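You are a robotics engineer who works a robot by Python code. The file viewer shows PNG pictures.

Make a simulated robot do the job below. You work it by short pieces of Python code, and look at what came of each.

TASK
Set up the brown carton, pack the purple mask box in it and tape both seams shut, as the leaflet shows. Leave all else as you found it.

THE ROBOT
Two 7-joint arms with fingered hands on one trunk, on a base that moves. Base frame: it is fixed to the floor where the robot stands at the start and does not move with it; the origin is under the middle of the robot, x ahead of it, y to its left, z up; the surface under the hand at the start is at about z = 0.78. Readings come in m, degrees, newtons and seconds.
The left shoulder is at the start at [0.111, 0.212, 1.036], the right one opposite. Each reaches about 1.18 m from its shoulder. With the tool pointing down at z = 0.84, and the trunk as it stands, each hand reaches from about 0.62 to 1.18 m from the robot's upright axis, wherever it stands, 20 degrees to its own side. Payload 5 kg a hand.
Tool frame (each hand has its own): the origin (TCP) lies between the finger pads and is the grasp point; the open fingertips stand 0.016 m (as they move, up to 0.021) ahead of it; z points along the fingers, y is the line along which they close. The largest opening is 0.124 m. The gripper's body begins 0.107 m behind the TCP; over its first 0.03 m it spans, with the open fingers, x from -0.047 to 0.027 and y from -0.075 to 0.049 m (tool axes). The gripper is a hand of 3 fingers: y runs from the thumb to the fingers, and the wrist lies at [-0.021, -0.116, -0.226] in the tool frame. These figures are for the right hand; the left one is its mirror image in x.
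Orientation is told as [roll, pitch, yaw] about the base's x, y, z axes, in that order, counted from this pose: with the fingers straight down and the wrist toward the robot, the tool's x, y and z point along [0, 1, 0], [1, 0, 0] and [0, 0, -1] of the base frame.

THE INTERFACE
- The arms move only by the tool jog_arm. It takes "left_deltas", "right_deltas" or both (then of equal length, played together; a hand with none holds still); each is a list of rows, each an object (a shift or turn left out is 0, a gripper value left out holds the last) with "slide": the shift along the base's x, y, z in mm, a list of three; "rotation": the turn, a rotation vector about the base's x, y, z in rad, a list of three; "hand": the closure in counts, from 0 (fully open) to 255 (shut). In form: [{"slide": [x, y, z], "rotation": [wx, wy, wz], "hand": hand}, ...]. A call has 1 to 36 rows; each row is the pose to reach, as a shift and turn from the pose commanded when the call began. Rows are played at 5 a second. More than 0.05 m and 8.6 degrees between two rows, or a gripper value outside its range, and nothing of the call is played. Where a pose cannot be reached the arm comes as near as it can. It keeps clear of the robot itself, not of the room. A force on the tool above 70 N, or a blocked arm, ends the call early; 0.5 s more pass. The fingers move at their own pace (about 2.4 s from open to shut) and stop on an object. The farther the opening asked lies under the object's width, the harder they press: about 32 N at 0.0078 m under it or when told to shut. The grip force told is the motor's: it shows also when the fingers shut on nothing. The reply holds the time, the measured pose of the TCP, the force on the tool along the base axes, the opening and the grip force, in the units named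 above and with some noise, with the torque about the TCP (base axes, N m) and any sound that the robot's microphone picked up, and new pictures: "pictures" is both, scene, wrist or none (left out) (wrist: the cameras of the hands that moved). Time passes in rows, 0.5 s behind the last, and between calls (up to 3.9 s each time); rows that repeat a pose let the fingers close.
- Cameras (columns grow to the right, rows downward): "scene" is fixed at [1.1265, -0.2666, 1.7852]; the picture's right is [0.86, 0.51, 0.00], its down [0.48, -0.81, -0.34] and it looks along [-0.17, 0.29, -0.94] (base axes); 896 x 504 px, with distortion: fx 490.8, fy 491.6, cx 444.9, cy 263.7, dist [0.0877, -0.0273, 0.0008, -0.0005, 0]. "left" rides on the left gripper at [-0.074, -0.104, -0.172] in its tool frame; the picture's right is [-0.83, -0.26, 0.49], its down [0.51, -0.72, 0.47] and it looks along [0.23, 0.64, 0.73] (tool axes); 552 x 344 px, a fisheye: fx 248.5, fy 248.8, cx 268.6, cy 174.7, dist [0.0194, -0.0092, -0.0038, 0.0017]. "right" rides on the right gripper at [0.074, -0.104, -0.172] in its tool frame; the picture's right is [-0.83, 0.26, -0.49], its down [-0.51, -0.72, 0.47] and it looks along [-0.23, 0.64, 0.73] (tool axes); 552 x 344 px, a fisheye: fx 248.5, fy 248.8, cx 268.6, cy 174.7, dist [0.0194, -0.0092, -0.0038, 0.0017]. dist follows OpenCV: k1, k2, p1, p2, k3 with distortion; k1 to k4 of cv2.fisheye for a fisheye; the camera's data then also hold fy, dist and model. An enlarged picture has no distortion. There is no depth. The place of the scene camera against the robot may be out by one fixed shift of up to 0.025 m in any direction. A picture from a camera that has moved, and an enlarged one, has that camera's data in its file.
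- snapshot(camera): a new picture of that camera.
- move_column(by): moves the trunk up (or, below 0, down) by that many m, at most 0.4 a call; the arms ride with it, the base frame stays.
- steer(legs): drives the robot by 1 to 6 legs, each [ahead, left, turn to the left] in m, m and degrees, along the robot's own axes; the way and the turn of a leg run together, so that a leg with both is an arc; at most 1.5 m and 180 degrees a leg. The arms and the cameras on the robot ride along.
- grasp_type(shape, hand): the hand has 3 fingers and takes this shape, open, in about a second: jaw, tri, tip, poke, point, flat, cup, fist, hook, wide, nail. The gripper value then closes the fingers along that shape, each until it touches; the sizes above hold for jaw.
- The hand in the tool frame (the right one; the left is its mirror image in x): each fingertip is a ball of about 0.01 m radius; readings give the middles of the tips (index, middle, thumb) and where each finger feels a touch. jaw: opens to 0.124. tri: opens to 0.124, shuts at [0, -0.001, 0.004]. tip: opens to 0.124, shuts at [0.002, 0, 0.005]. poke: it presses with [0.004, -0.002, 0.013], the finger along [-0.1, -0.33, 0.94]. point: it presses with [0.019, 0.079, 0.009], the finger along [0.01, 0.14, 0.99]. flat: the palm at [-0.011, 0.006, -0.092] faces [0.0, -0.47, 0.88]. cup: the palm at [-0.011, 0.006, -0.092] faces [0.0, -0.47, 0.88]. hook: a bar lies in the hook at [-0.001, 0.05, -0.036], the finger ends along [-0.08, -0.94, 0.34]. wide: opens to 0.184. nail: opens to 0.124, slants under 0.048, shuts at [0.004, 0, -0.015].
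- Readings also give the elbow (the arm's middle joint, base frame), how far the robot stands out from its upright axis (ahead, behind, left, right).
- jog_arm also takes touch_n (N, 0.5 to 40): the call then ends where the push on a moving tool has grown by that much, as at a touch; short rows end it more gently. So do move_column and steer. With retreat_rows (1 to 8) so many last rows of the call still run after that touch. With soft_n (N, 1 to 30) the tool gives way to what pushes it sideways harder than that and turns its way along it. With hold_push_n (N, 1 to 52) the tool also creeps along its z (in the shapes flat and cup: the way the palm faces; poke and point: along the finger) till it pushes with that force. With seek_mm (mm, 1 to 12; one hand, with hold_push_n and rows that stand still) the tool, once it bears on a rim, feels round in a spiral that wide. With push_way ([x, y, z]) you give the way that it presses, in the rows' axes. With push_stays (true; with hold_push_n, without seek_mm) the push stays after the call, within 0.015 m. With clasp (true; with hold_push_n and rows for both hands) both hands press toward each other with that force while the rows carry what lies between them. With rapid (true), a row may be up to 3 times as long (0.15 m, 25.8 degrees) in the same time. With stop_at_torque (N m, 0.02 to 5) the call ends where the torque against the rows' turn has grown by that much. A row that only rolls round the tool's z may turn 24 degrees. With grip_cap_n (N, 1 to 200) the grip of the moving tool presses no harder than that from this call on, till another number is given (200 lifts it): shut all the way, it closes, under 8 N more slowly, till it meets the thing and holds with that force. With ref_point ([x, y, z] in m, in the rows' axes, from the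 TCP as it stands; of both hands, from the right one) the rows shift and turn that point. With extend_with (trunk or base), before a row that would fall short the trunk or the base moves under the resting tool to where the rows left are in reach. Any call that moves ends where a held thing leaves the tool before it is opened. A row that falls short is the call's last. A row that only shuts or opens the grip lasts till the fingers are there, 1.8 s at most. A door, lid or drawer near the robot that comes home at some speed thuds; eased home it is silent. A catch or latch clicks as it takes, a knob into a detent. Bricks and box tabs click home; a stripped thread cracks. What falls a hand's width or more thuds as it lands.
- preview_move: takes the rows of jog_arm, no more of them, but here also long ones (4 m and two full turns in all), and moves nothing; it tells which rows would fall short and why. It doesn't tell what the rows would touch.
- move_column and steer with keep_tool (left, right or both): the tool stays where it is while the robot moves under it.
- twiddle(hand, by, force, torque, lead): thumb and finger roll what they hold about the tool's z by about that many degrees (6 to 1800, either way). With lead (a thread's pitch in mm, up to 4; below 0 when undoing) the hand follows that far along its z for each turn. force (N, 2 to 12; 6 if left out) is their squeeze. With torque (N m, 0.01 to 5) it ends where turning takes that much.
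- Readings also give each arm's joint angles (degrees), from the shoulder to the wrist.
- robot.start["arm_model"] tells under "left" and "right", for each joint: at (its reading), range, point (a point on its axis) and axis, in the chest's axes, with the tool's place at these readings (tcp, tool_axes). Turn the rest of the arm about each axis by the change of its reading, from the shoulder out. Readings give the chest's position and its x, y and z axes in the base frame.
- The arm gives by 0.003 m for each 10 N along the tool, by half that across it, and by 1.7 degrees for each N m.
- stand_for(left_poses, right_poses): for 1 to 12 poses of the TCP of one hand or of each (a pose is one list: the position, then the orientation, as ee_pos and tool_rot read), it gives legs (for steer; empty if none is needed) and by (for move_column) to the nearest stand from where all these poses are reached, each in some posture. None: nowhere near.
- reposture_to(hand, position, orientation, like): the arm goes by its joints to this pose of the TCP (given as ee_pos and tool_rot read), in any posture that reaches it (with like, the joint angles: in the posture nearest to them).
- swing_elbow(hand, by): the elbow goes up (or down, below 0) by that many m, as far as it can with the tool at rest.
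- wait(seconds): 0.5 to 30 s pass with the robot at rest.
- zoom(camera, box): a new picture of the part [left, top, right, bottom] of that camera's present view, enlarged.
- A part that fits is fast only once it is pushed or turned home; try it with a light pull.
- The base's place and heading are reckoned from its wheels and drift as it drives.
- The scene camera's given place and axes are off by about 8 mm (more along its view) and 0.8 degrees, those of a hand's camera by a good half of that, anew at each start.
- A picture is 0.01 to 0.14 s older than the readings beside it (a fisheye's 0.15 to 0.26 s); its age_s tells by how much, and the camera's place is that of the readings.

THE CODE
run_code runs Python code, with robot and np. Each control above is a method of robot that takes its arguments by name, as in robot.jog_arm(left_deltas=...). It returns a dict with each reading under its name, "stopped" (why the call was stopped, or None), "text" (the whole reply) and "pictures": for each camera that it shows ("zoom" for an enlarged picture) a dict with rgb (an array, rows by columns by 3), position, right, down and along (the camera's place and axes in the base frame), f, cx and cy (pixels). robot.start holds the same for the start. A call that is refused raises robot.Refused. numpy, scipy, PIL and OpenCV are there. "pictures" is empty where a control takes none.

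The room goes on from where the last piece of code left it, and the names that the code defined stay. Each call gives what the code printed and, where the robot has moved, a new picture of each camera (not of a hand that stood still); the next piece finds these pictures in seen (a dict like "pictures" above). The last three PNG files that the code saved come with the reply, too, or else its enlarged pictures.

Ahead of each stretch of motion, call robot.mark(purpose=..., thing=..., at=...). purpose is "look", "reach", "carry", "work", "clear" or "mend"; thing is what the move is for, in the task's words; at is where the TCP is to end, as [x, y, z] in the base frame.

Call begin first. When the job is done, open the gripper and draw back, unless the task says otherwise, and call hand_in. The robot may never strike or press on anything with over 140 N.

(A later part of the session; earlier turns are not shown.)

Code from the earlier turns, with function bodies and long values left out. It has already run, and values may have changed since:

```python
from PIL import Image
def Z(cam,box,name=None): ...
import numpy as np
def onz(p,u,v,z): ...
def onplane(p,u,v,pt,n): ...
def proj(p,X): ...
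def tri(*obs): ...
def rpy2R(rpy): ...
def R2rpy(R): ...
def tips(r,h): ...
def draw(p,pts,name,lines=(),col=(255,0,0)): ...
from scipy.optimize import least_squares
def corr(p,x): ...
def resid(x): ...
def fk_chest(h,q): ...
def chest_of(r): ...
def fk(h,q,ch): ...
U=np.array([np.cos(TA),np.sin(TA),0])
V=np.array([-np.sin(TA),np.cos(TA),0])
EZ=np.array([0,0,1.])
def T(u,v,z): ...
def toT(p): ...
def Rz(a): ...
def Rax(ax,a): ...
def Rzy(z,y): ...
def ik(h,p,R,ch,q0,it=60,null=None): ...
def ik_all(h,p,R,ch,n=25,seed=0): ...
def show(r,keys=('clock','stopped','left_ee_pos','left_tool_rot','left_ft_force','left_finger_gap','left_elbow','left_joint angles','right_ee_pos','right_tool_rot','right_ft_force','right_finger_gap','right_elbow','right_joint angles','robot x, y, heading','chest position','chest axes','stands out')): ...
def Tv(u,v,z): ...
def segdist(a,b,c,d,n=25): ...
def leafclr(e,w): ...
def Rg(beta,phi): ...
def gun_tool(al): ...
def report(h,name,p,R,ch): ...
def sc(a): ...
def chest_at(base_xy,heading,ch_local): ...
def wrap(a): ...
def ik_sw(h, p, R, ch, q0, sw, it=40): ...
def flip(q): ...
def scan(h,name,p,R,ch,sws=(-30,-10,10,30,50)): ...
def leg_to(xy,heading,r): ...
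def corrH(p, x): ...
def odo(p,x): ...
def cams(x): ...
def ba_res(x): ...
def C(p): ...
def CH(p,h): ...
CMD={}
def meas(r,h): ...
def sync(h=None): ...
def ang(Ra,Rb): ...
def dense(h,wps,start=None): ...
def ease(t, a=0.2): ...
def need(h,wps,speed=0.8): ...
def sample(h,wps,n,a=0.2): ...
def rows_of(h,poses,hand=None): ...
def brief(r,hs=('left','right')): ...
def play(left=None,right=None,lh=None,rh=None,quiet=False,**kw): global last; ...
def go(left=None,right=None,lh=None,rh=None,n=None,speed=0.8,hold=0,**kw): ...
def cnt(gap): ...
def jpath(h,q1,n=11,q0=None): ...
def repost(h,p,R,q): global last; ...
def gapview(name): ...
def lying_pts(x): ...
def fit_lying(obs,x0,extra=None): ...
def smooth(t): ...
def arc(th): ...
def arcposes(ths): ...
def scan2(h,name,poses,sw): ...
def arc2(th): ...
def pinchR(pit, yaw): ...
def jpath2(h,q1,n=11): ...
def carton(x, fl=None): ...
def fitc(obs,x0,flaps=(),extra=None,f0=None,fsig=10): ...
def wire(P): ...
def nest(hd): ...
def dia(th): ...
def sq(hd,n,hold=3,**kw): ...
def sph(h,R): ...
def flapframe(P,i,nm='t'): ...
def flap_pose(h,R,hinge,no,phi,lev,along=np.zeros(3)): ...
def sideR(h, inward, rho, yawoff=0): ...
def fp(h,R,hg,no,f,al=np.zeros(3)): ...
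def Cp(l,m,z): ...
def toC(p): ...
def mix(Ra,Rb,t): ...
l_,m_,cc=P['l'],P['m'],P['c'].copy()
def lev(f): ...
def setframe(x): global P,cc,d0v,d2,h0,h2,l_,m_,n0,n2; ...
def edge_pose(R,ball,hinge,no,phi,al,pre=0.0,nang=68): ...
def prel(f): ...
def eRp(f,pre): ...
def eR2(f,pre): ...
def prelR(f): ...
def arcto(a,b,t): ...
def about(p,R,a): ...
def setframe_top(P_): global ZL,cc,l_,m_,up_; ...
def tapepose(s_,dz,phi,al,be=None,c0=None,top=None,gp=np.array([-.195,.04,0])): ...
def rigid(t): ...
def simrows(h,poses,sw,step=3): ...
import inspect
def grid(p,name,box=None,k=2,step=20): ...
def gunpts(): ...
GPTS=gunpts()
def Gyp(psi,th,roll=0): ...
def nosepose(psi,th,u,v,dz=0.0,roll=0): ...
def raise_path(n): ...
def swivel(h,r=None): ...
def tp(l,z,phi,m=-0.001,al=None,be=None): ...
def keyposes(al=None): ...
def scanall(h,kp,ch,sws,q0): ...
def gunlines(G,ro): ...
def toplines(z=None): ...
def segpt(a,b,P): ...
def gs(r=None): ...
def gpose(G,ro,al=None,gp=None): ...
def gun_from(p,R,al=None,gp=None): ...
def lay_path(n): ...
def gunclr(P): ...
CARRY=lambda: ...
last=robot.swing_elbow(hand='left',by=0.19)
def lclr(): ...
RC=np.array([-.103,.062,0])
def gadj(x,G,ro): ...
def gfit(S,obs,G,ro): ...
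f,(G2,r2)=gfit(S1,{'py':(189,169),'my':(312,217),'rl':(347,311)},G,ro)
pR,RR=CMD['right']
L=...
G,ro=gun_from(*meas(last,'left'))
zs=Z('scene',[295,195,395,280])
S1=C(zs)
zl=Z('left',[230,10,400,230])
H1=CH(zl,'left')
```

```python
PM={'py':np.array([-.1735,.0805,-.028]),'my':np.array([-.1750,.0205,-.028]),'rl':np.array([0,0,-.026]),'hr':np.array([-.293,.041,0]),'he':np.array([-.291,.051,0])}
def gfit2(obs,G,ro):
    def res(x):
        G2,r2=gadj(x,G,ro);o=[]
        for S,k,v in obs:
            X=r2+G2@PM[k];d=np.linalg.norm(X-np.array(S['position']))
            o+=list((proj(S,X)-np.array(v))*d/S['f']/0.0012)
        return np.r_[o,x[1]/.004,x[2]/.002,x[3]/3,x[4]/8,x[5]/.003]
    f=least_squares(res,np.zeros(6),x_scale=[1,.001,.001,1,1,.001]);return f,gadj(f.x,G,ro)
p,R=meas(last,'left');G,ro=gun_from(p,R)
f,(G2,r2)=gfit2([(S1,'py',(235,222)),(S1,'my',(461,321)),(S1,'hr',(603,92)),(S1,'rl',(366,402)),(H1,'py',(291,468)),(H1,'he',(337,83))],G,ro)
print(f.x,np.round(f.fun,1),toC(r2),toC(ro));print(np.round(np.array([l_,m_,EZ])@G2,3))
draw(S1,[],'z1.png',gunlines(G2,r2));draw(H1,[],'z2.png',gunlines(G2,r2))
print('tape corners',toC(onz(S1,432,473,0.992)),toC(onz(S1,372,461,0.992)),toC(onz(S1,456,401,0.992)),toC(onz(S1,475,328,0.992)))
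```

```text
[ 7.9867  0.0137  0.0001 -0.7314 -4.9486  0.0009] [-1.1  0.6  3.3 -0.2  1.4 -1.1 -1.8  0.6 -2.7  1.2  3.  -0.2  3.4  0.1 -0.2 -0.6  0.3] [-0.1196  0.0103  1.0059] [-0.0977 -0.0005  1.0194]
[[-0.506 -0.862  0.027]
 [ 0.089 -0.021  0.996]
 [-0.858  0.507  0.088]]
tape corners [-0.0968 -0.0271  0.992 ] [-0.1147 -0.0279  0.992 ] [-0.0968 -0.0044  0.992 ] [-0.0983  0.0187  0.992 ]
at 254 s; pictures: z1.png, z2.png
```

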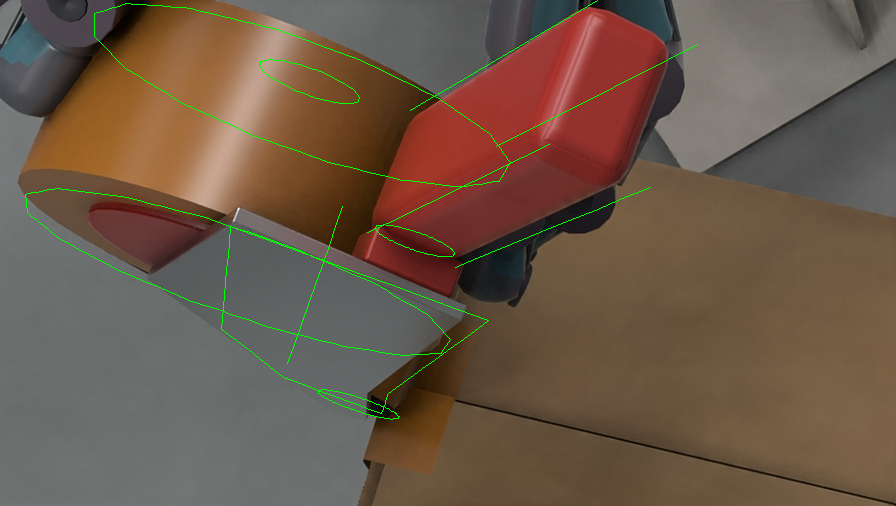

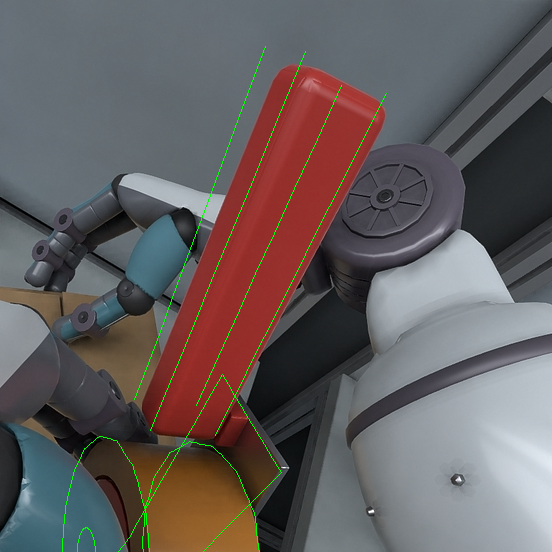

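```python
aa=np.linspace(0,2*np.pi,181)
def cdist(S,G,ro,c,r,z,px):
    P=np.array([proj(S,ro+G@np.array([c[0]+r*np.cos(a),c[1]+r*np.sin(a),z])) for a in aa]);out=[]
    d=np.linalg.norm(ro+G@np.array([c[0],c[1],z])-np.array(S['position']))
    for v in px:
        v=np.array(v,float);A,B=P[:-1],P[1:];t=np.clip(((v-A)*(B-A)).sum(1)/((B-A)**2).sum(1),0,1);D=A+t[:,None]*(B-A)-v;i=np.argmin((D**2).sum(1))
        n=(B-A)[i];out.append((n[0]*D[i,1]-n[1]*D[i,0])/np.linalg.norm(n)*d/S['f'])
    return out
def gfit3(obs,circ,G,ro,x0=None):
    def res(x):
        G2,r2=gadj(x,G,ro);o=[]
        for S,k,v,sg in obs:
            X=r2+G2@PM[k];d=np.linalg.norm(X-np.array(S['position']))
            o+=list((proj(S,X)-np.array(v))*d/S['f']/sg)
        for S,z,px in circ:o+=[e/0.0015 for e in cdist(S,G2,r2,RC,.0535,z,px)]
        return np.r_[o,x[1]/.015,x[2]/.003,x[3]/3,x[4]/8,x[5]/.004]
    f=least_squares(res,np.zeros(6) if x0 is None else x0,x_scale=[1,.001,.001,1,1,.001]);return f,gadj(f.x,G,ro)
f,(G2,r2)=gfit3([(S1,'py',(235,222),.002),(S1,'my',(461,321),.002),(S1,'hr',(603,92),.004),(S1,'rl',(366,402),.0015),(H1,'py',(291,468),.002),(H1,'he',(337,83),.004)],
  [(S1,-.024,[(19,178),(60,169),(150,185),(220,212),(60,222),(140,269)]),(S1,.024,[(200,1),(300,32),(400,75),(440,97)]),(H1,.024,[(85,460),(105,441),(125,450),(140,490),(147,550)]),(H1,-.024,[(230,460),(250,500),(257,550)])],G,ro,f.x)
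print(f.x,np.round(f.fun,1),toC(r2),toC(ro));print(np.round(np.array([l_,m_,EZ])@G2,3))
draw(S1,[],'z1.png',gunlines(G2,r2));draw(H1,[],'z2.png',gunlines(G2,r2))
```

```text
[ 7.6738  0.0122  0.0008  1.5261 -5.3491  0.0021] [-1.5 -0.9  0.9 -0.2 -0.1 -0.3 -1.9  0.2 -1.3  1.2  1.8 -0.4  1.   0.8  1.1  0.4 -0.4 -0.  -0.3 -0.4 -0.1  0.   1.4  2.2  0.2 -0.2 -0.4 -0.4 -0.3  0.6  0.8
  0.3  0.5 -0.7  0.5] [-0.1188  0.0101  1.0075] [-0.0977 -0.0005  1.0194]
[[-0.5   -0.864  0.065]
 [ 0.099  0.018  0.995]
 [-0.861  0.504  0.076]]
at 254 s; pictures: z1.png, z2.png
```

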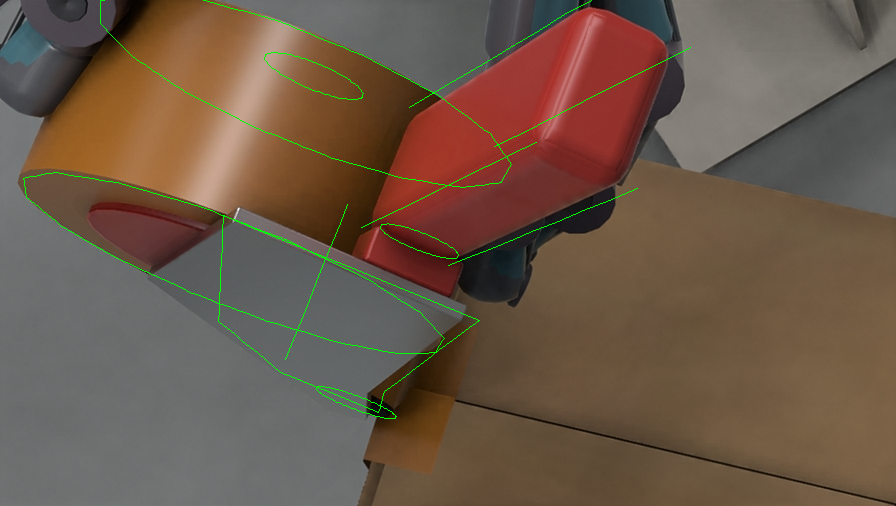

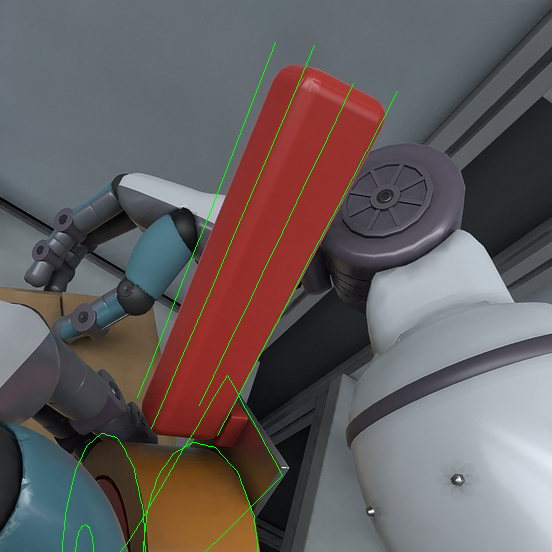

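```python
def sethold(G,ro,r=None):
    global HR,HP
    p,R=meas(r or last,'left');HR=R.T@G;HP=R.T@(ro-p)
sethold(G2,r2)
def gpose(G,ro,al=None,gp=None):
    R=G@HR.T;return ro-R@HP,R
def gun_from(p,R): return R@HR,p+R@HP
zs=Z('scene',[270,170,450,330]);S1=C(zs)
a=onz(S1,404,292,0.992);b=onz(S1,795,383,0.992);print(toC(a),toC(b))
for px in[(329,430),(836,245),(829,240),(795,410),(358,324)]:print(px,toC(onz(S1,*px,0.987)))
l_=(b-a)/np.linalg.norm(b-a);m_=np.cross(EZ,l_);mid=onz(S1,795,383,0.992)-0.1165*l_;cc=mid*[1,1,0];ZL=0.992
print('beta',np.degrees(np.arctan2(l_@V,l_@U)),toC(a),toC(b))
def tp(l,z,phi,m=0.0,be=None):
    be=np.degrees(np.arctan2(l_@V,l_@U)) if be is None else be
    return gpose(Rg(be,phi),Cp(l,m,z))
gs()
```

```text
[-0.0967 -0.0043  0.992 ] [ 0.1234 -0.0024  0.992 ]
(329, 430) [-0.1131 -0.0875  0.987 ]
(836, 245) [0.1275 0.0828 0.987 ]
(829, 240) [0.123  0.0847 0.987 ]
(795, 410) [ 0.1267 -0.0157  0.987 ]
(358, 324) [-0.1169 -0.0268  0.987 ]
beta 30.88716038919938 [-0.1036 -0.      0.992 ] [ 0.1165 -0.      0.992 ]
roller [-0.1256  0.0146  1.0075] phi 300.1 FL [ 0.1 -0.1  0.1] ML [ 0.02  0.05 -0.01] FR [ 3.8  0.  11.9] gap 0.1141 None
at 254 s; pictures: 294_zoom.png
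```

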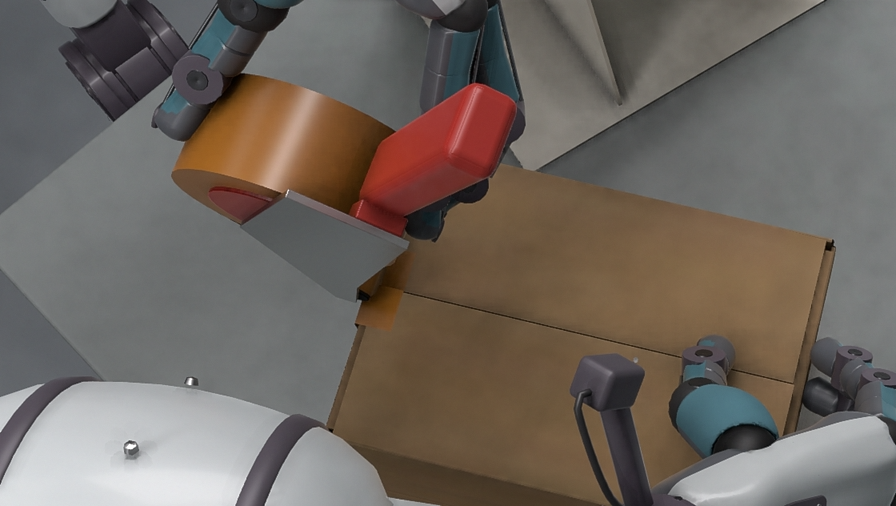

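```python
robot.mark(purpose='work',thing='tape on bottom seam',at=[float(x) for x in tp(-.11,1.002,300)[0]])
r=go(left=[tp(-0.119,1.013,300,m=0.004),tp(-0.112,1.010,300),tp(-0.111,1.002,300)],n=6,hold=2);gs()
zs=Z('scene',[270,170,450,330]);S1=C(zs);G,ro=gun_from(*meas(last,'left'));draw(S1,[],'z1.png',gunlines(G,ro))
```

```text
t 256.4 stopped None
  left T [0.3186 0.1656 1.1371] rot [-51.2, 22.0, 18.7] err mm [-2.9  0.9  0.2] 0.5deg F [0.8 0.1 1.7] M [ 0.02 -0.   -0.04] gap 0.1132 grip 32.3 elb [0.18 0.72 1.2 ] q [ 92  32 -76 130  39 -84 153]
  * left_mean force [0.39, 0.34, 0.77]
  * left_touch [[-0.0073, 0.0475, -0.0095], [0.0144, 0.0548, 0.0064], [0.0, -0.051, 0.0019]]
  * right_mean force [2.82, 0.62, 12.08]
  * right_touch [None, [-0.0162, 0.0232, 0.007], [-0.0066, -0.034, 0.0151]]
  * left joints allow a turn about the tool's z of [360.0, -50.0]
roller [-0.1121  0.0028  1.0022] phi 299.6 FL [0.5 0.2 4.8] ML [ 0.02 -0.02 -0.04] FR [ 2.9 -0.2 12.1] gap 0.1132 None
at 256 s; pictures: scene, left, z1.png
```

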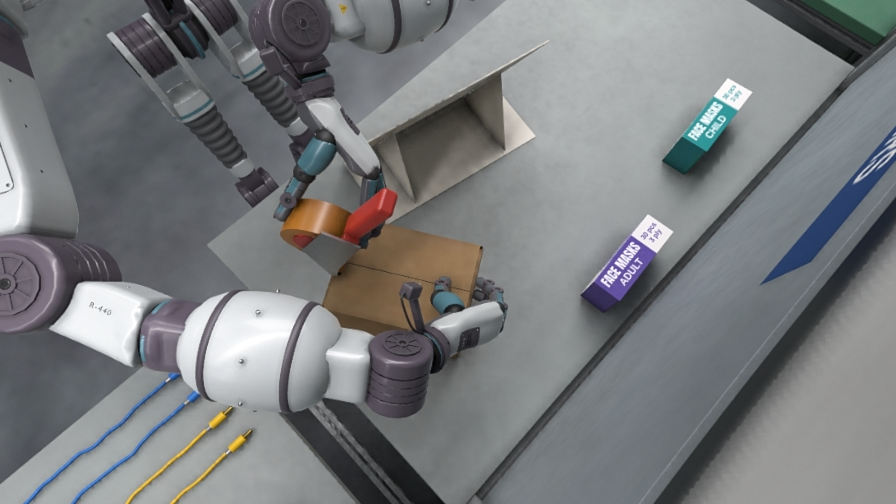

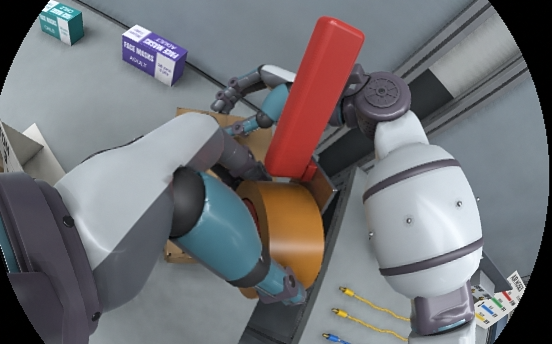

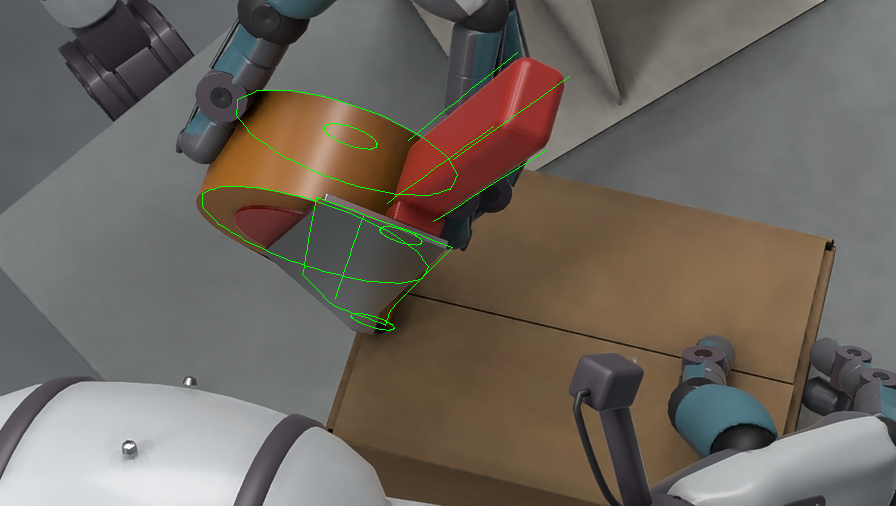

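```python
robot.mark(purpose='work',thing='tape on bottom seam',at=[float(x) for x in tp(-.03,1.002,300)[0]])
r=play(left=[tp(-0.111+0.081*s,1.0017,300,m=-0.001) for s in ease(np.arange(1,11)/10,0.25)]+[tp(-0.03,1.0017,300,m=-0.001)]*2);gs()
zs=Z('scene',[290,170,500,340],'z1.png')
```

```text
t 258.9 stopped None
  left T [0.3907 0.2072 1.1387] rot [-51.2, 22.3, 18.7] err mm [-0.7  1.8  2.1] 0.3deg F [-0.5 -0.8  0.3] M [-0.08  0.09  0.  ] gap 0.1118 grip 31.8 elb [0.15 0.76 1.21] q [ 92  37 -74 123  43 -76 144]
  * left_mean force [-0.06, -0.26, -0.65]
  * left_touch [[-0.006, 0.051, 0.0087], [0.0151, 0.054, 0.0059], [0.0006, -0.0506, 0.0026]]
  * right_mean force [3.05, 0.32, 12.21]
  * right_touch [None, [-0.0141, 0.0233, 0.0071], [-0.0074, -0.0341, 0.0154]]
  * left joints allow a turn about the tool's z of [360.0, -60.0]
  * heard rip, rip
roller [-0.0295  0.0015  1.0038] phi 299.9 FL [-0.1 -0.2  3.4] ML [-0.02  0.12  0.  ] FR [ 3.  -0.6 12.2] gap 0.1118 None
at 259 s; pictures: scene, left, z1.png
```

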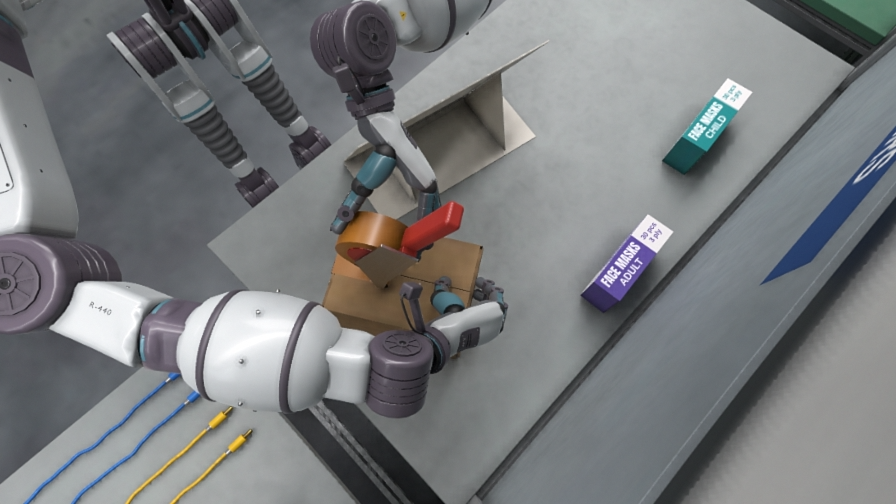

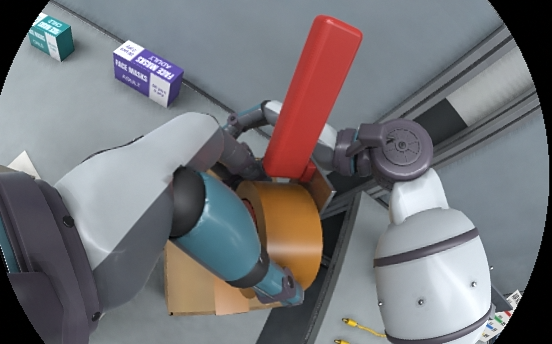

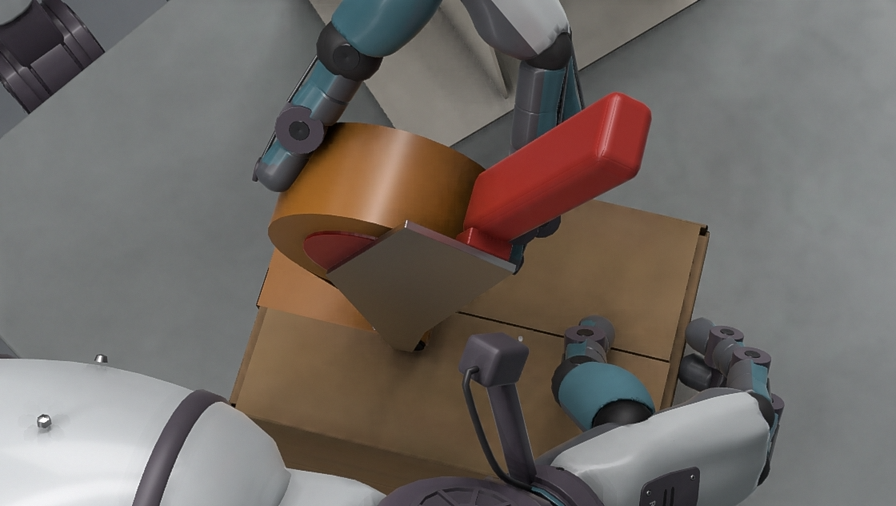

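```python
zs=Z('scene',[315,235,405,295],'z1.png')
zl=Z('left',[155,245,275,344],'z2.png')
p,R=meas(last,'right');print(toC(p),[toC(t) for t in tips(last,'right')]);print(np.array([l_,m_,EZ])@R)
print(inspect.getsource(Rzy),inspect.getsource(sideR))
```

```text
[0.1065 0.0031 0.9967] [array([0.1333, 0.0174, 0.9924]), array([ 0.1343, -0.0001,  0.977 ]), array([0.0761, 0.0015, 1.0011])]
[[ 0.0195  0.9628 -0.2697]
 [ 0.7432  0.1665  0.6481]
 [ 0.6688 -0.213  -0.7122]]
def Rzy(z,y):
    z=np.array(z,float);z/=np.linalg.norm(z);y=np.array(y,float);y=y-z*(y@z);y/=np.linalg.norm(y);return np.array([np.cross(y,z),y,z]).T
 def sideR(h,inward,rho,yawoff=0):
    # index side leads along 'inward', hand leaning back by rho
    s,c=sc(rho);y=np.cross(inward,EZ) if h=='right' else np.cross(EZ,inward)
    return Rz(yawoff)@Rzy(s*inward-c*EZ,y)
at 259 s; pictures: z1.png, z2.png
```

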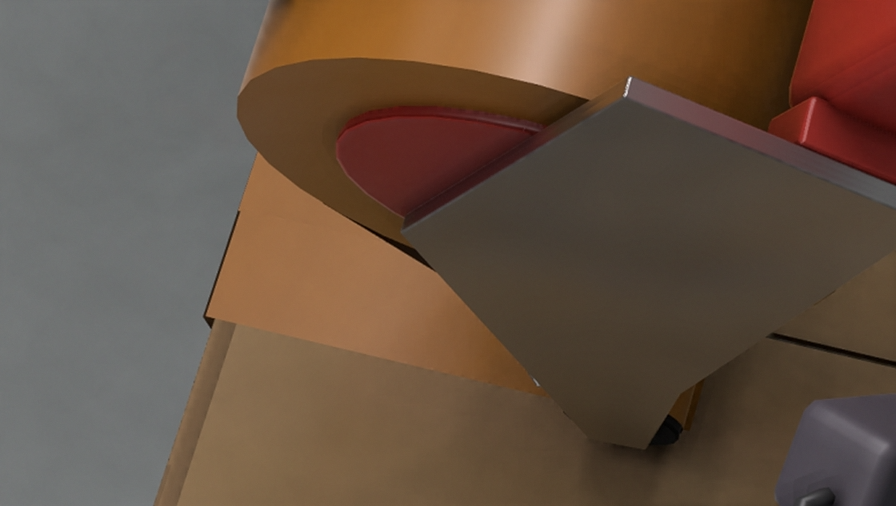

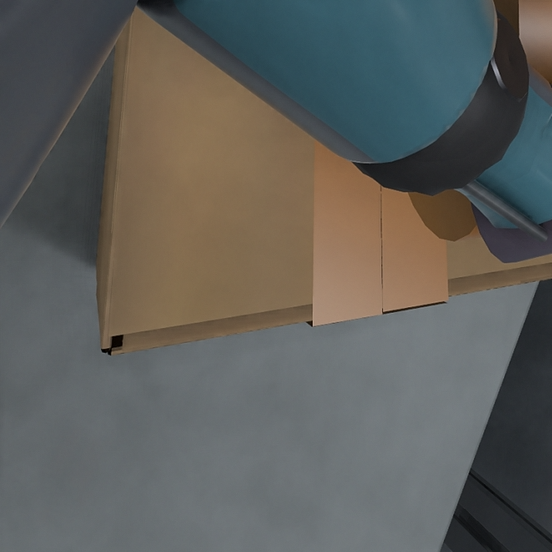

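```python
r=play(left=[tp(-0.03+0.048*s,1.001,300,m=-0.001) for s in ease(np.arange(1,8)/7,0.25)]+[tp(0.018,1.001,300,m=-0.001)]*2);gs()
p,R=meas(last,'right');tl=np.array(last['right_fingertips'])
Rn=Rax(m_,-22)@R;off=tl@Rn.T;print([np.array([l_,m_,EZ])@o for o in off])
def rthumb(l,m,z,Rr): return Cp(l,m,z)-Rr@tl[2],Rr
WR=[rthumb(0.074,-0.012,1.016,Rax(m_,-4)@R),rthumb(0.06,-0.075,1.022,Rax(m_,-16)@R),rthumb(-0.02,-0.092,1.022,Rn),rthumb(-0.075,-0.07,1.016,Rn),rthumb(-0.08,-0.066,1.003,Rn)]
PR=sample('right',WR,13);print(robot.preview_move(right_deltas=rows_of('right',PR))['text'])
G,ro=gun_from(*meas(last,'left'));GX=ro+GPTS@G.T
for p_,R_ in PR:
    t_=p_+tl@R_.T;print([np.round(toC(x),3) for x in t_],'gun %.3f'%min(np.linalg.norm(GX-x,axis=1).min() for x in t_),'cam',np.round(toC(p_+R_@[.074,-.104,-.172]),2))
```

```text
t 261.0 stopped None
  left T [0.4308 0.2297 1.1385] rot [-51.2, 22.3, 18.7] err mm [-1.9 -0.4  2.6] 0.3deg F [-1.  -0.6  0.7] M [-0.08  0.14  0.02] gap 0.1131 grip 32.2 elb [0.15 0.77 1.22] q [ 92  39 -74 118  45 -72 140]
  * left_mean force [-0.54, -0.01, 1.46]
  * left_touch [[-0.0065, 0.0509, 0.0087], [0.0152, 0.0544, 0.0052], [0.0002, -0.0507, -0.0027]]
  * right_mean force [2.82, 1.37, 10.72]
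  * right_touch [None, [-0.0161, 0.022, 0.0074], [-0.0073, -0.034, 0.0145]]
  * left joints allow a turn about the tool's z of [360.0, -60.0]
  * heard rip
roller [0.0164 0.0002 1.0036] phi 299.9 FL [-0.5  0.1  5.5] ML [0.   0.16 0.02] FR [ 3.1  0.5 10.7] gap 0.1131 None
[array([0.0265, 0.0143, 0.0061]), array([ 0.0327, -0.0036, -0.0083]), array([-0.0303, -0.0027, -0.0066])]
every row is in reach
right fingertips at the last pose, as now bent (base frame): [[0.938, -0.139, 1.017], [0.949, -0.154, 1.002], [0.888, -0.171, 1.004]]
[array([0.13 , 0.017, 0.991]), array([ 0.13 , -0.001,  0.975]), array([ 0.072, -0.   ,  0.999])] gun 0.051 cam [ 0.05 -0.07  1.19]
[array([0.132, 0.01 , 1.005]), array([ 0.133, -0.008,  0.99 ]), array([ 0.074, -0.007,  1.012])] gun 0.051 cam [ 0.04 -0.08  1.2 ]
[array([ 0.13 , -0.006,  1.016]), array([ 0.132, -0.024,  1.   ]), array([ 0.072, -0.023,  1.019])] gun 0.046 cam [ 0.03 -0.09  1.2 ]
[array([ 0.125, -0.031,  1.023]), array([ 0.128, -0.048,  1.008]), array([ 0.067, -0.047,  1.022])] gun 0.046 cam [ 0.01 -0.12  1.2 ]
[array([ 0.119, -0.054,  1.028]), array([ 0.123, -0.072,  1.013]), array([ 0.061, -0.071,  1.022])] gun 0.056 cam [-0.01 -0.14  1.2 ]
[array([ 0.109, -0.068,  1.03 ]), array([ 0.114, -0.085,  1.016]), array([ 0.051, -0.085,  1.022])] gun 0.062 cam [-0.03 -0.16  1.2 ]
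[array([ 0.083, -0.076,  1.032]), array([ 0.089, -0.094,  1.018]), array([ 0.026, -0.093,  1.023])] gun 0.065 cam [-0.06 -0.16  1.19]
[array([ 0.054, -0.078,  1.034]), array([ 0.059, -0.096,  1.019]), array([-0.004, -0.095,  1.022])] gun 0.061 cam [-0.09 -0.17  1.19]
[array([ 0.029, -0.072,  1.035]), array([ 0.035, -0.09 ,  1.02 ]), array([-0.028, -0.089,  1.022])] gun 0.049 cam [-0.12 -0.16  1.19]
[array([ 0.003, -0.063,  1.033]), array([ 0.009, -0.081,  1.019]), array([-0.054, -0.08 ,  1.02 ])] gun 0.035 cam [-0.14 -0.15  1.19]
[array([-0.016, -0.054,  1.03 ]), array([-0.01 , -0.072,  1.015]), array([-0.073, -0.071,  1.017])] gun 0.030 cam [-0.16 -0.14  1.18]
[array([-0.022, -0.05 ,  1.021]), array([-0.016, -0.068,  1.007]), array([-0.079, -0.067,  1.008])] gun 0.031 cam [-0.17 -0.14  1.17]
[array([-0.023, -0.049,  1.016]), array([-0.017, -0.067,  1.001]), array([-0.08 , -0.066,  1.003])] gun 0.032 cam [-0.17 -0.14  1.17]
at 261 s; pictures: scene, left
```

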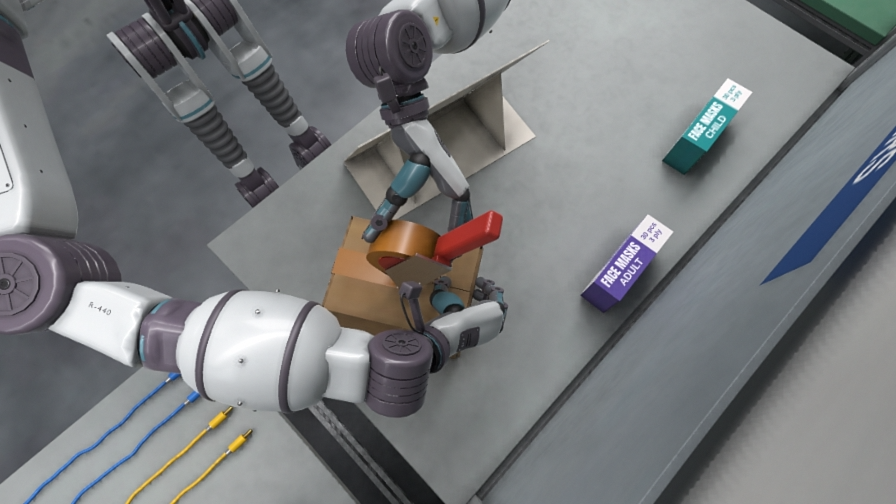

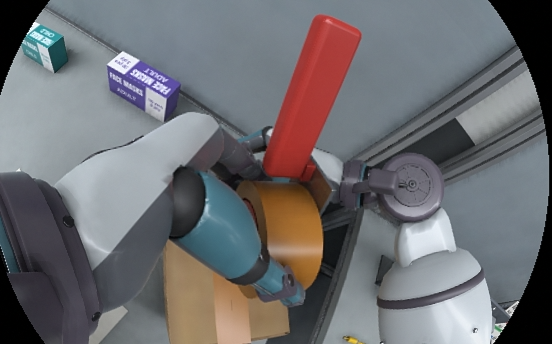

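```python
WR=[rthumb(0.081,-0.006,1.014,Rax(m_,-3)@R),rthumb(0.065,-0.07,1.024,Rax(m_,-16)@R),rthumb(-0.02,-0.09,1.022,Rn),rthumb(-0.072,-0.069,1.016,Rn),rthumb(-0.076,-0.065,0.9995,Rn)]
robot.mark(purpose='reach',thing='brown carton (steady it beside the seam)',at=[float(x) for x in WR[-1][0]])
r=go(right=WR,n=13,hold=2);gs();print([toC(t) for t in tips(last,'right')])
zs=Z('scene',[290,170,520,350],'z1.png')
```

```text
t 264.5 stopped None
  right T [0.4111 0.1384 1.0107] rot [39.7, -9.2, 26.2] err mm [ 2.4 -0.3  4.6] 0.3deg F [ 0.7 -0.4  4.7] M [-0.08  0.12  0.01] gap 0.038 grip 0.0 elb [ 0.02 -0.29  1.17] q [ 76  54 -64  92 121 -51 -15]
  * left_mean force [-0.22, -0.01, 2.17]
  * left_touch [[-0.0062, 0.051, 0.0094], [0.0153, 0.0538, 0.0055], [0.001, -0.0516, -0.001]]
  * right_mean force [-0.05, -0.92, 4.27]
  * right_touch [None, [-0.0211, 0.0258, 0.0152], [-0.0057, -0.0319, 0.0155]]
  * right joints allow a turn about the tool's z of [210.0, -140.0]
roller [0.0172 0.0001 1.0034] phi 299.7 FL [-0.2  0.1  6.2] ML [0.02 0.06 0.03] FR [-0.3 -0.9  4.3] gap 0.1123 None
[array([-0.0173, -0.0496,  1.0167]), array([-0.0124, -0.0678,  1.0012]), array([-0.0734, -0.0655,  1.0037])]
at 264 s; pictures: scene, right, z1.png
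```

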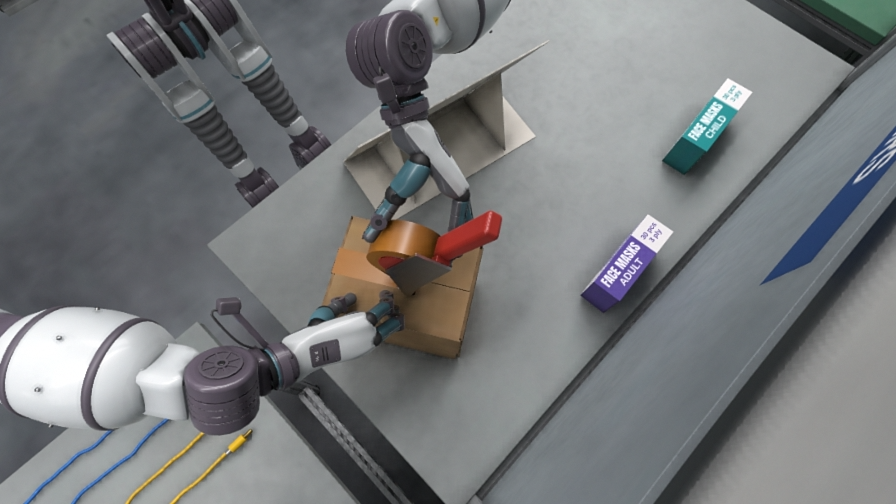

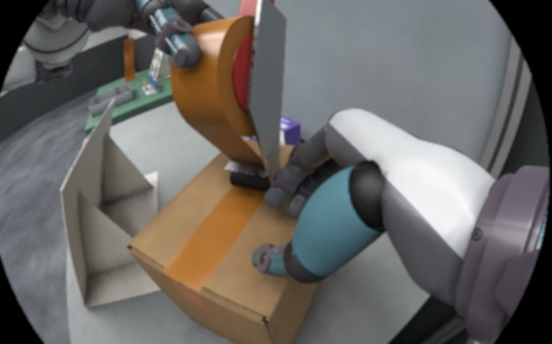

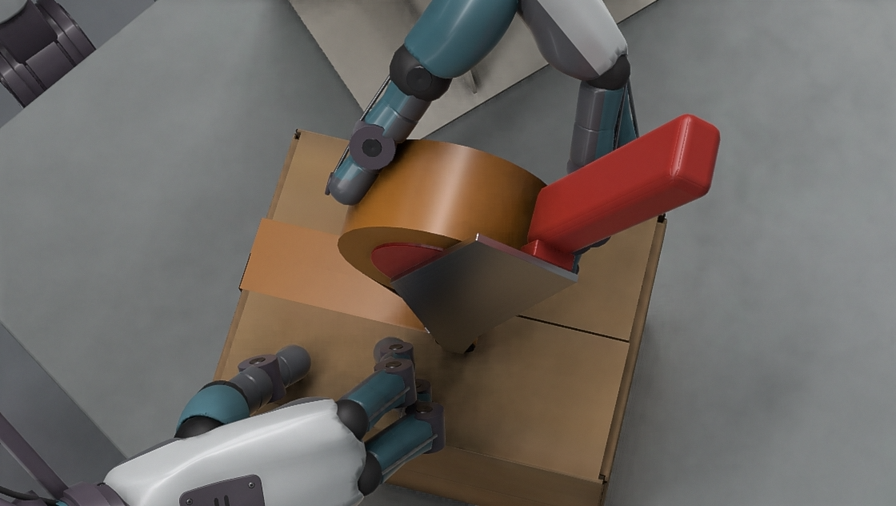

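```python
za=Z('right',[120,200,290,344],'z1.png');zb=Z('right',[195,120,305,210],'z2.png')
Ha,Hb=CH(za,'right'),CH(zb,'right');G,ro=gun_from(*meas(last,'left'))
draw(Hb,[],'z3.png',gunlines(G,ro))
```

```text
at 264 s; pictures: z1.png, z2.png, z3.png
```

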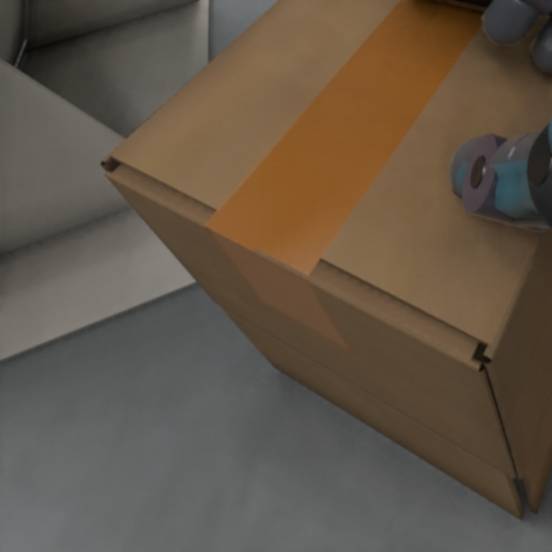

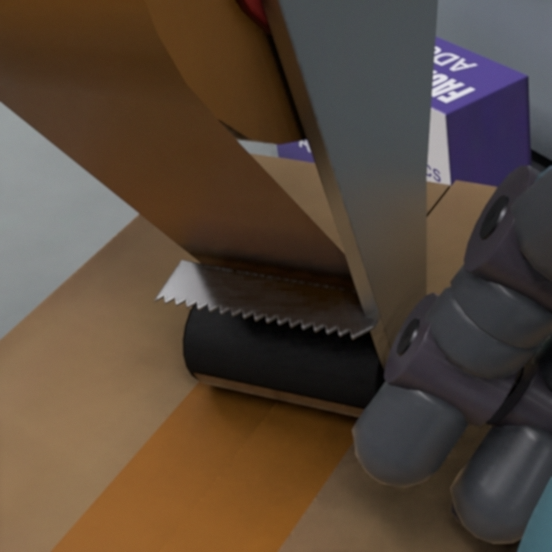

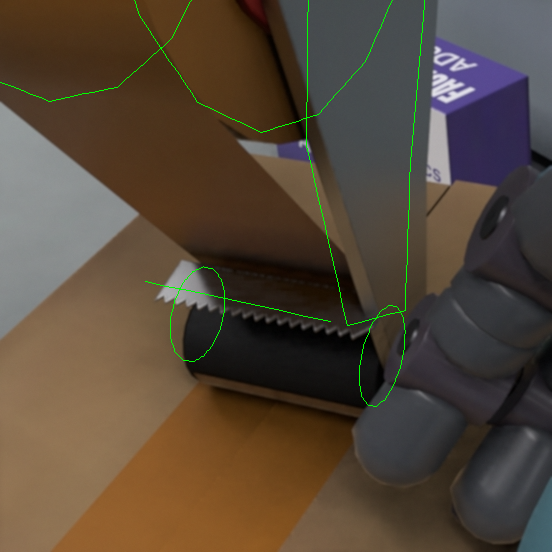

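```python
pl=lambda P_,u,v,l:toC(onplane(P_,u,v,Cp(l,0,0),l_))
print('top edge',toC(onz(Ha,310,277,0.992)),toC(onz(Ha,206,226,0.992)))
l0=toC(onz(Ha,310,277,0.992))[0]
print('leg end',pl(Ha,351,349,l0),pl(Ha,266,304,l0))
for ph in(322,326,330):
    X=Cp(0.134,0,.94)+GPTS@Rg(30.9,ph).T;print(ph,max(toT(x)[0] for x in X))
pR,RR=CMD['right']
n=14;S_=ease(np.arange(1,n+1)/n,0.2)
L=[tp(0.018+0.094*s,1.0012,300+26*smooth(s),m=-0.001) for s in S_]
print(robot.preview_move(left_deltas=rows_of('left',L+[tp(0.131,.99,326),tp(0.131,.93,326),tp(0.14,.93,295)]))['text'])
```

```text
top edge [-0.1238 -0.0269  0.992 ] [-0.1248  0.019   0.992 ]
leg end [-0.1238 -0.025   0.9343] [-0.1238  0.0205  0.929 ]
322 0.7230276734243931
326 0.7346505996637672
330 0.7453211884540577
every row is in reach
left fingertips at the last pose, as now bent (base frame): [[1.123, -0.036, 1.05], [1.116, -0.022, 1.033], [1.015, -0.066, 1.079]]
at 264 s; pictures: scene
```

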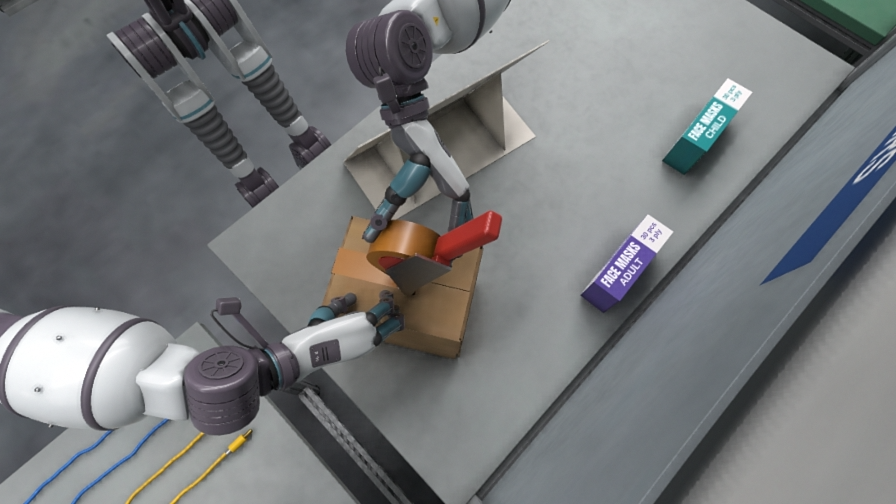

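```python
robot.mark(purpose='work',thing='tape on bottom seam',at=[float(x) for x in L[-1][0]])
r=play(left=L+[L[-1]]*2,hold_push_n=3,push_way=[0,0,-1]);gs()
zs=Z('scene',[330,190,560,350],'z1.png')
zb=Z('right',[190,100,320,210]);Hb=CH(zb,'right');G,ro=gun_from(*meas(last,'left'));draw(Hb,[],'z3.png',gunlines(G,ro))
```

```text
t 268.2 stopped None
  left T [0.5625 0.3085 1.1172] rot [-49.7, 49.0, 19.4] err mm [0. 0. 0.] 0.8deg F [0.7 0.3 2.4] M [-0.28  0.36  0.04] gap 0.1112 grip 32.2 elb [0.15 0.76 1.2 ] q [ 90  37 -64  88  81 -66 114]
  * left_mean force [0.03, 0.07, 1.98]
  * left_touch [[-0.0062, 0.0492, 0.0079], [0.0148, 0.0527, 0.0061], [0.0002, -0.0518, 0.004]]
  * right_mean force [0.29, 0.54, 5.62]
  * right_touch [None, None, [-0.0078, -0.0326, 0.0148]]
  * left joints allow a turn about the tool's z of [60.0, -110.0]
  * heard rip, rip
roller [0.1096 0.0005 0.9983] phi 326.6 FL [0.  0.1 6. ] ML [-0.05  0.45  0.04] FR [0.4 0.4 5.6] gap 0.1112 None
at 268 s; pictures: scene, right, left, z1.png, z3.png
```

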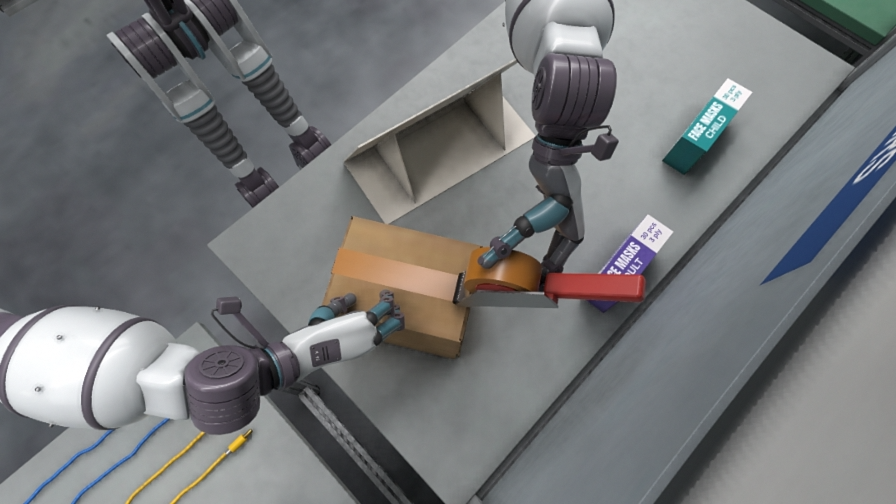

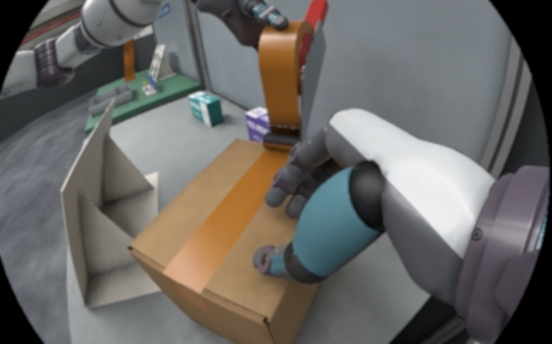

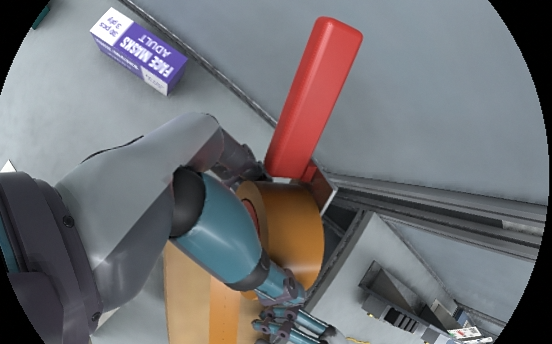

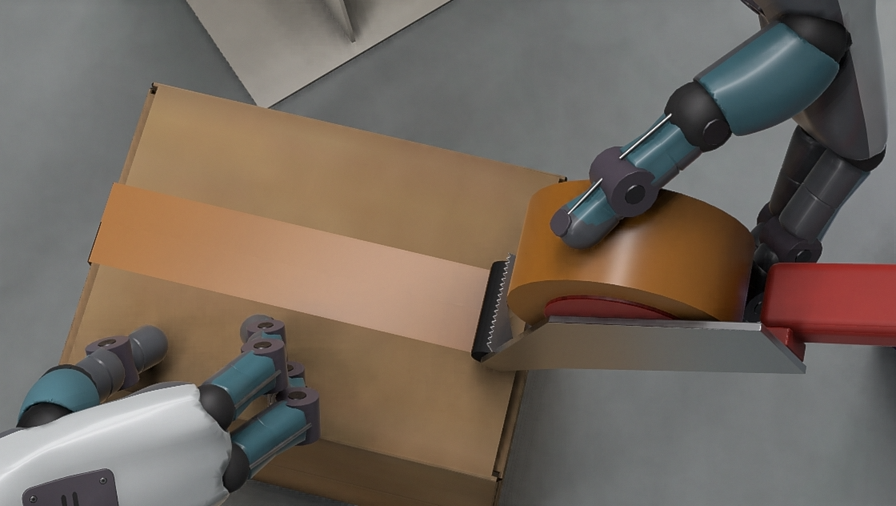

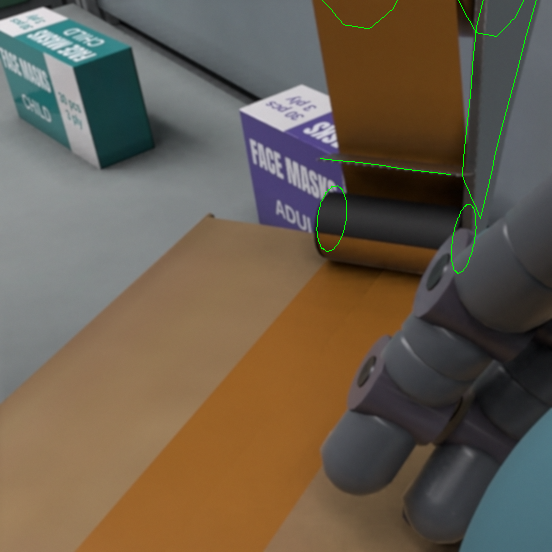

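```python
S1=C(zs);print('roller back edge',toC(onz(S1,472,355,1.002)),toC(onz(S1,493,263,1.002)),'far edge',toC(onz(S1,528,375,0.985)),toC(onz(S1,502,478,0.985)))
CMD['left']=tp(0.112,0.9955,326,m=-0.001)
pR,RR=CMD['right']
L=[tp(l,z,326,m=-0.001) for l,z in((.112,.9958),(.114,.9962),(.118,.9962),(.122,.9945),(.1255,.991),(.128,.986),(.1295,.980),(.130,.975),(.130,.972),(.130,.972),(.130,.972))]
r=play(left=L,right=[(pR+[0,0,-0.006*min(1,(i+1)/2)],RR) for i in range(len(L))]);gs()
zs=Z('scene',[330,190,560,350],'z1.png')
```

```text
roller back edge [ 0.0919 -0.0287  1.002 ] [0.0912 0.0238 1.002 ] far edge [ 0.123 -0.028  0.985] [ 0.1218 -0.0854  0.985 ]
t 270.9 stopped None
  left T [0.576  0.3168 1.1018] rot [-50.9, 50.4, 18.6] err mm [-3.2 -1.  10.2] 2.1deg F [ 1.2  0.1 11.9] M [-1.01  0.97  0.06] gap 0.1076 grip 31.7 elb [0.15 0.76 1.19] q [ 88  37 -64  84  82 -65 111]
  right T [0.4094 0.1377 1.0093] rot [39.8, -9.1, 26.1] err mm [ 0.6 -1.1  9.2] 0.5deg F [ 0.6  0.7 16.5] M [-0.22  0.35 -0.04] gap 0.0394 grip 0.2 elb [ 0.02 -0.29  1.16] q [ 76  54 -64  92 121 -51 -15]
  * left_mean force [1.38, 0.53, 13.23]
  * left_touch [[-0.0168, 0.0466, -0.0231], [0.0171, 0.0469, 0.0063], [-0.0103, -0.0545, 0.0036]]
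  * right_mean force [0.55, -0.57, 18.08]
  * right_touch [None, [-0.021, 0.0275, 0.0162], [-0.0072, -0.0321, 0.0147]]
  * left joints allow a turn about the tool's z of [60.0, -110.0]
  * right joints allow a turn about the tool's z of [210.0, -140.0]
  * heard rip
roller [ 0.1226 -0.0012  0.9845] phi 328.0 FL [ 1.5  0.1 17.2] ML [-0.37  1.35  0.06] FR [ 0.4 -0.7 18.1] gap 0.1076 None
at 271 s; pictures: scene, left, z1.png
```

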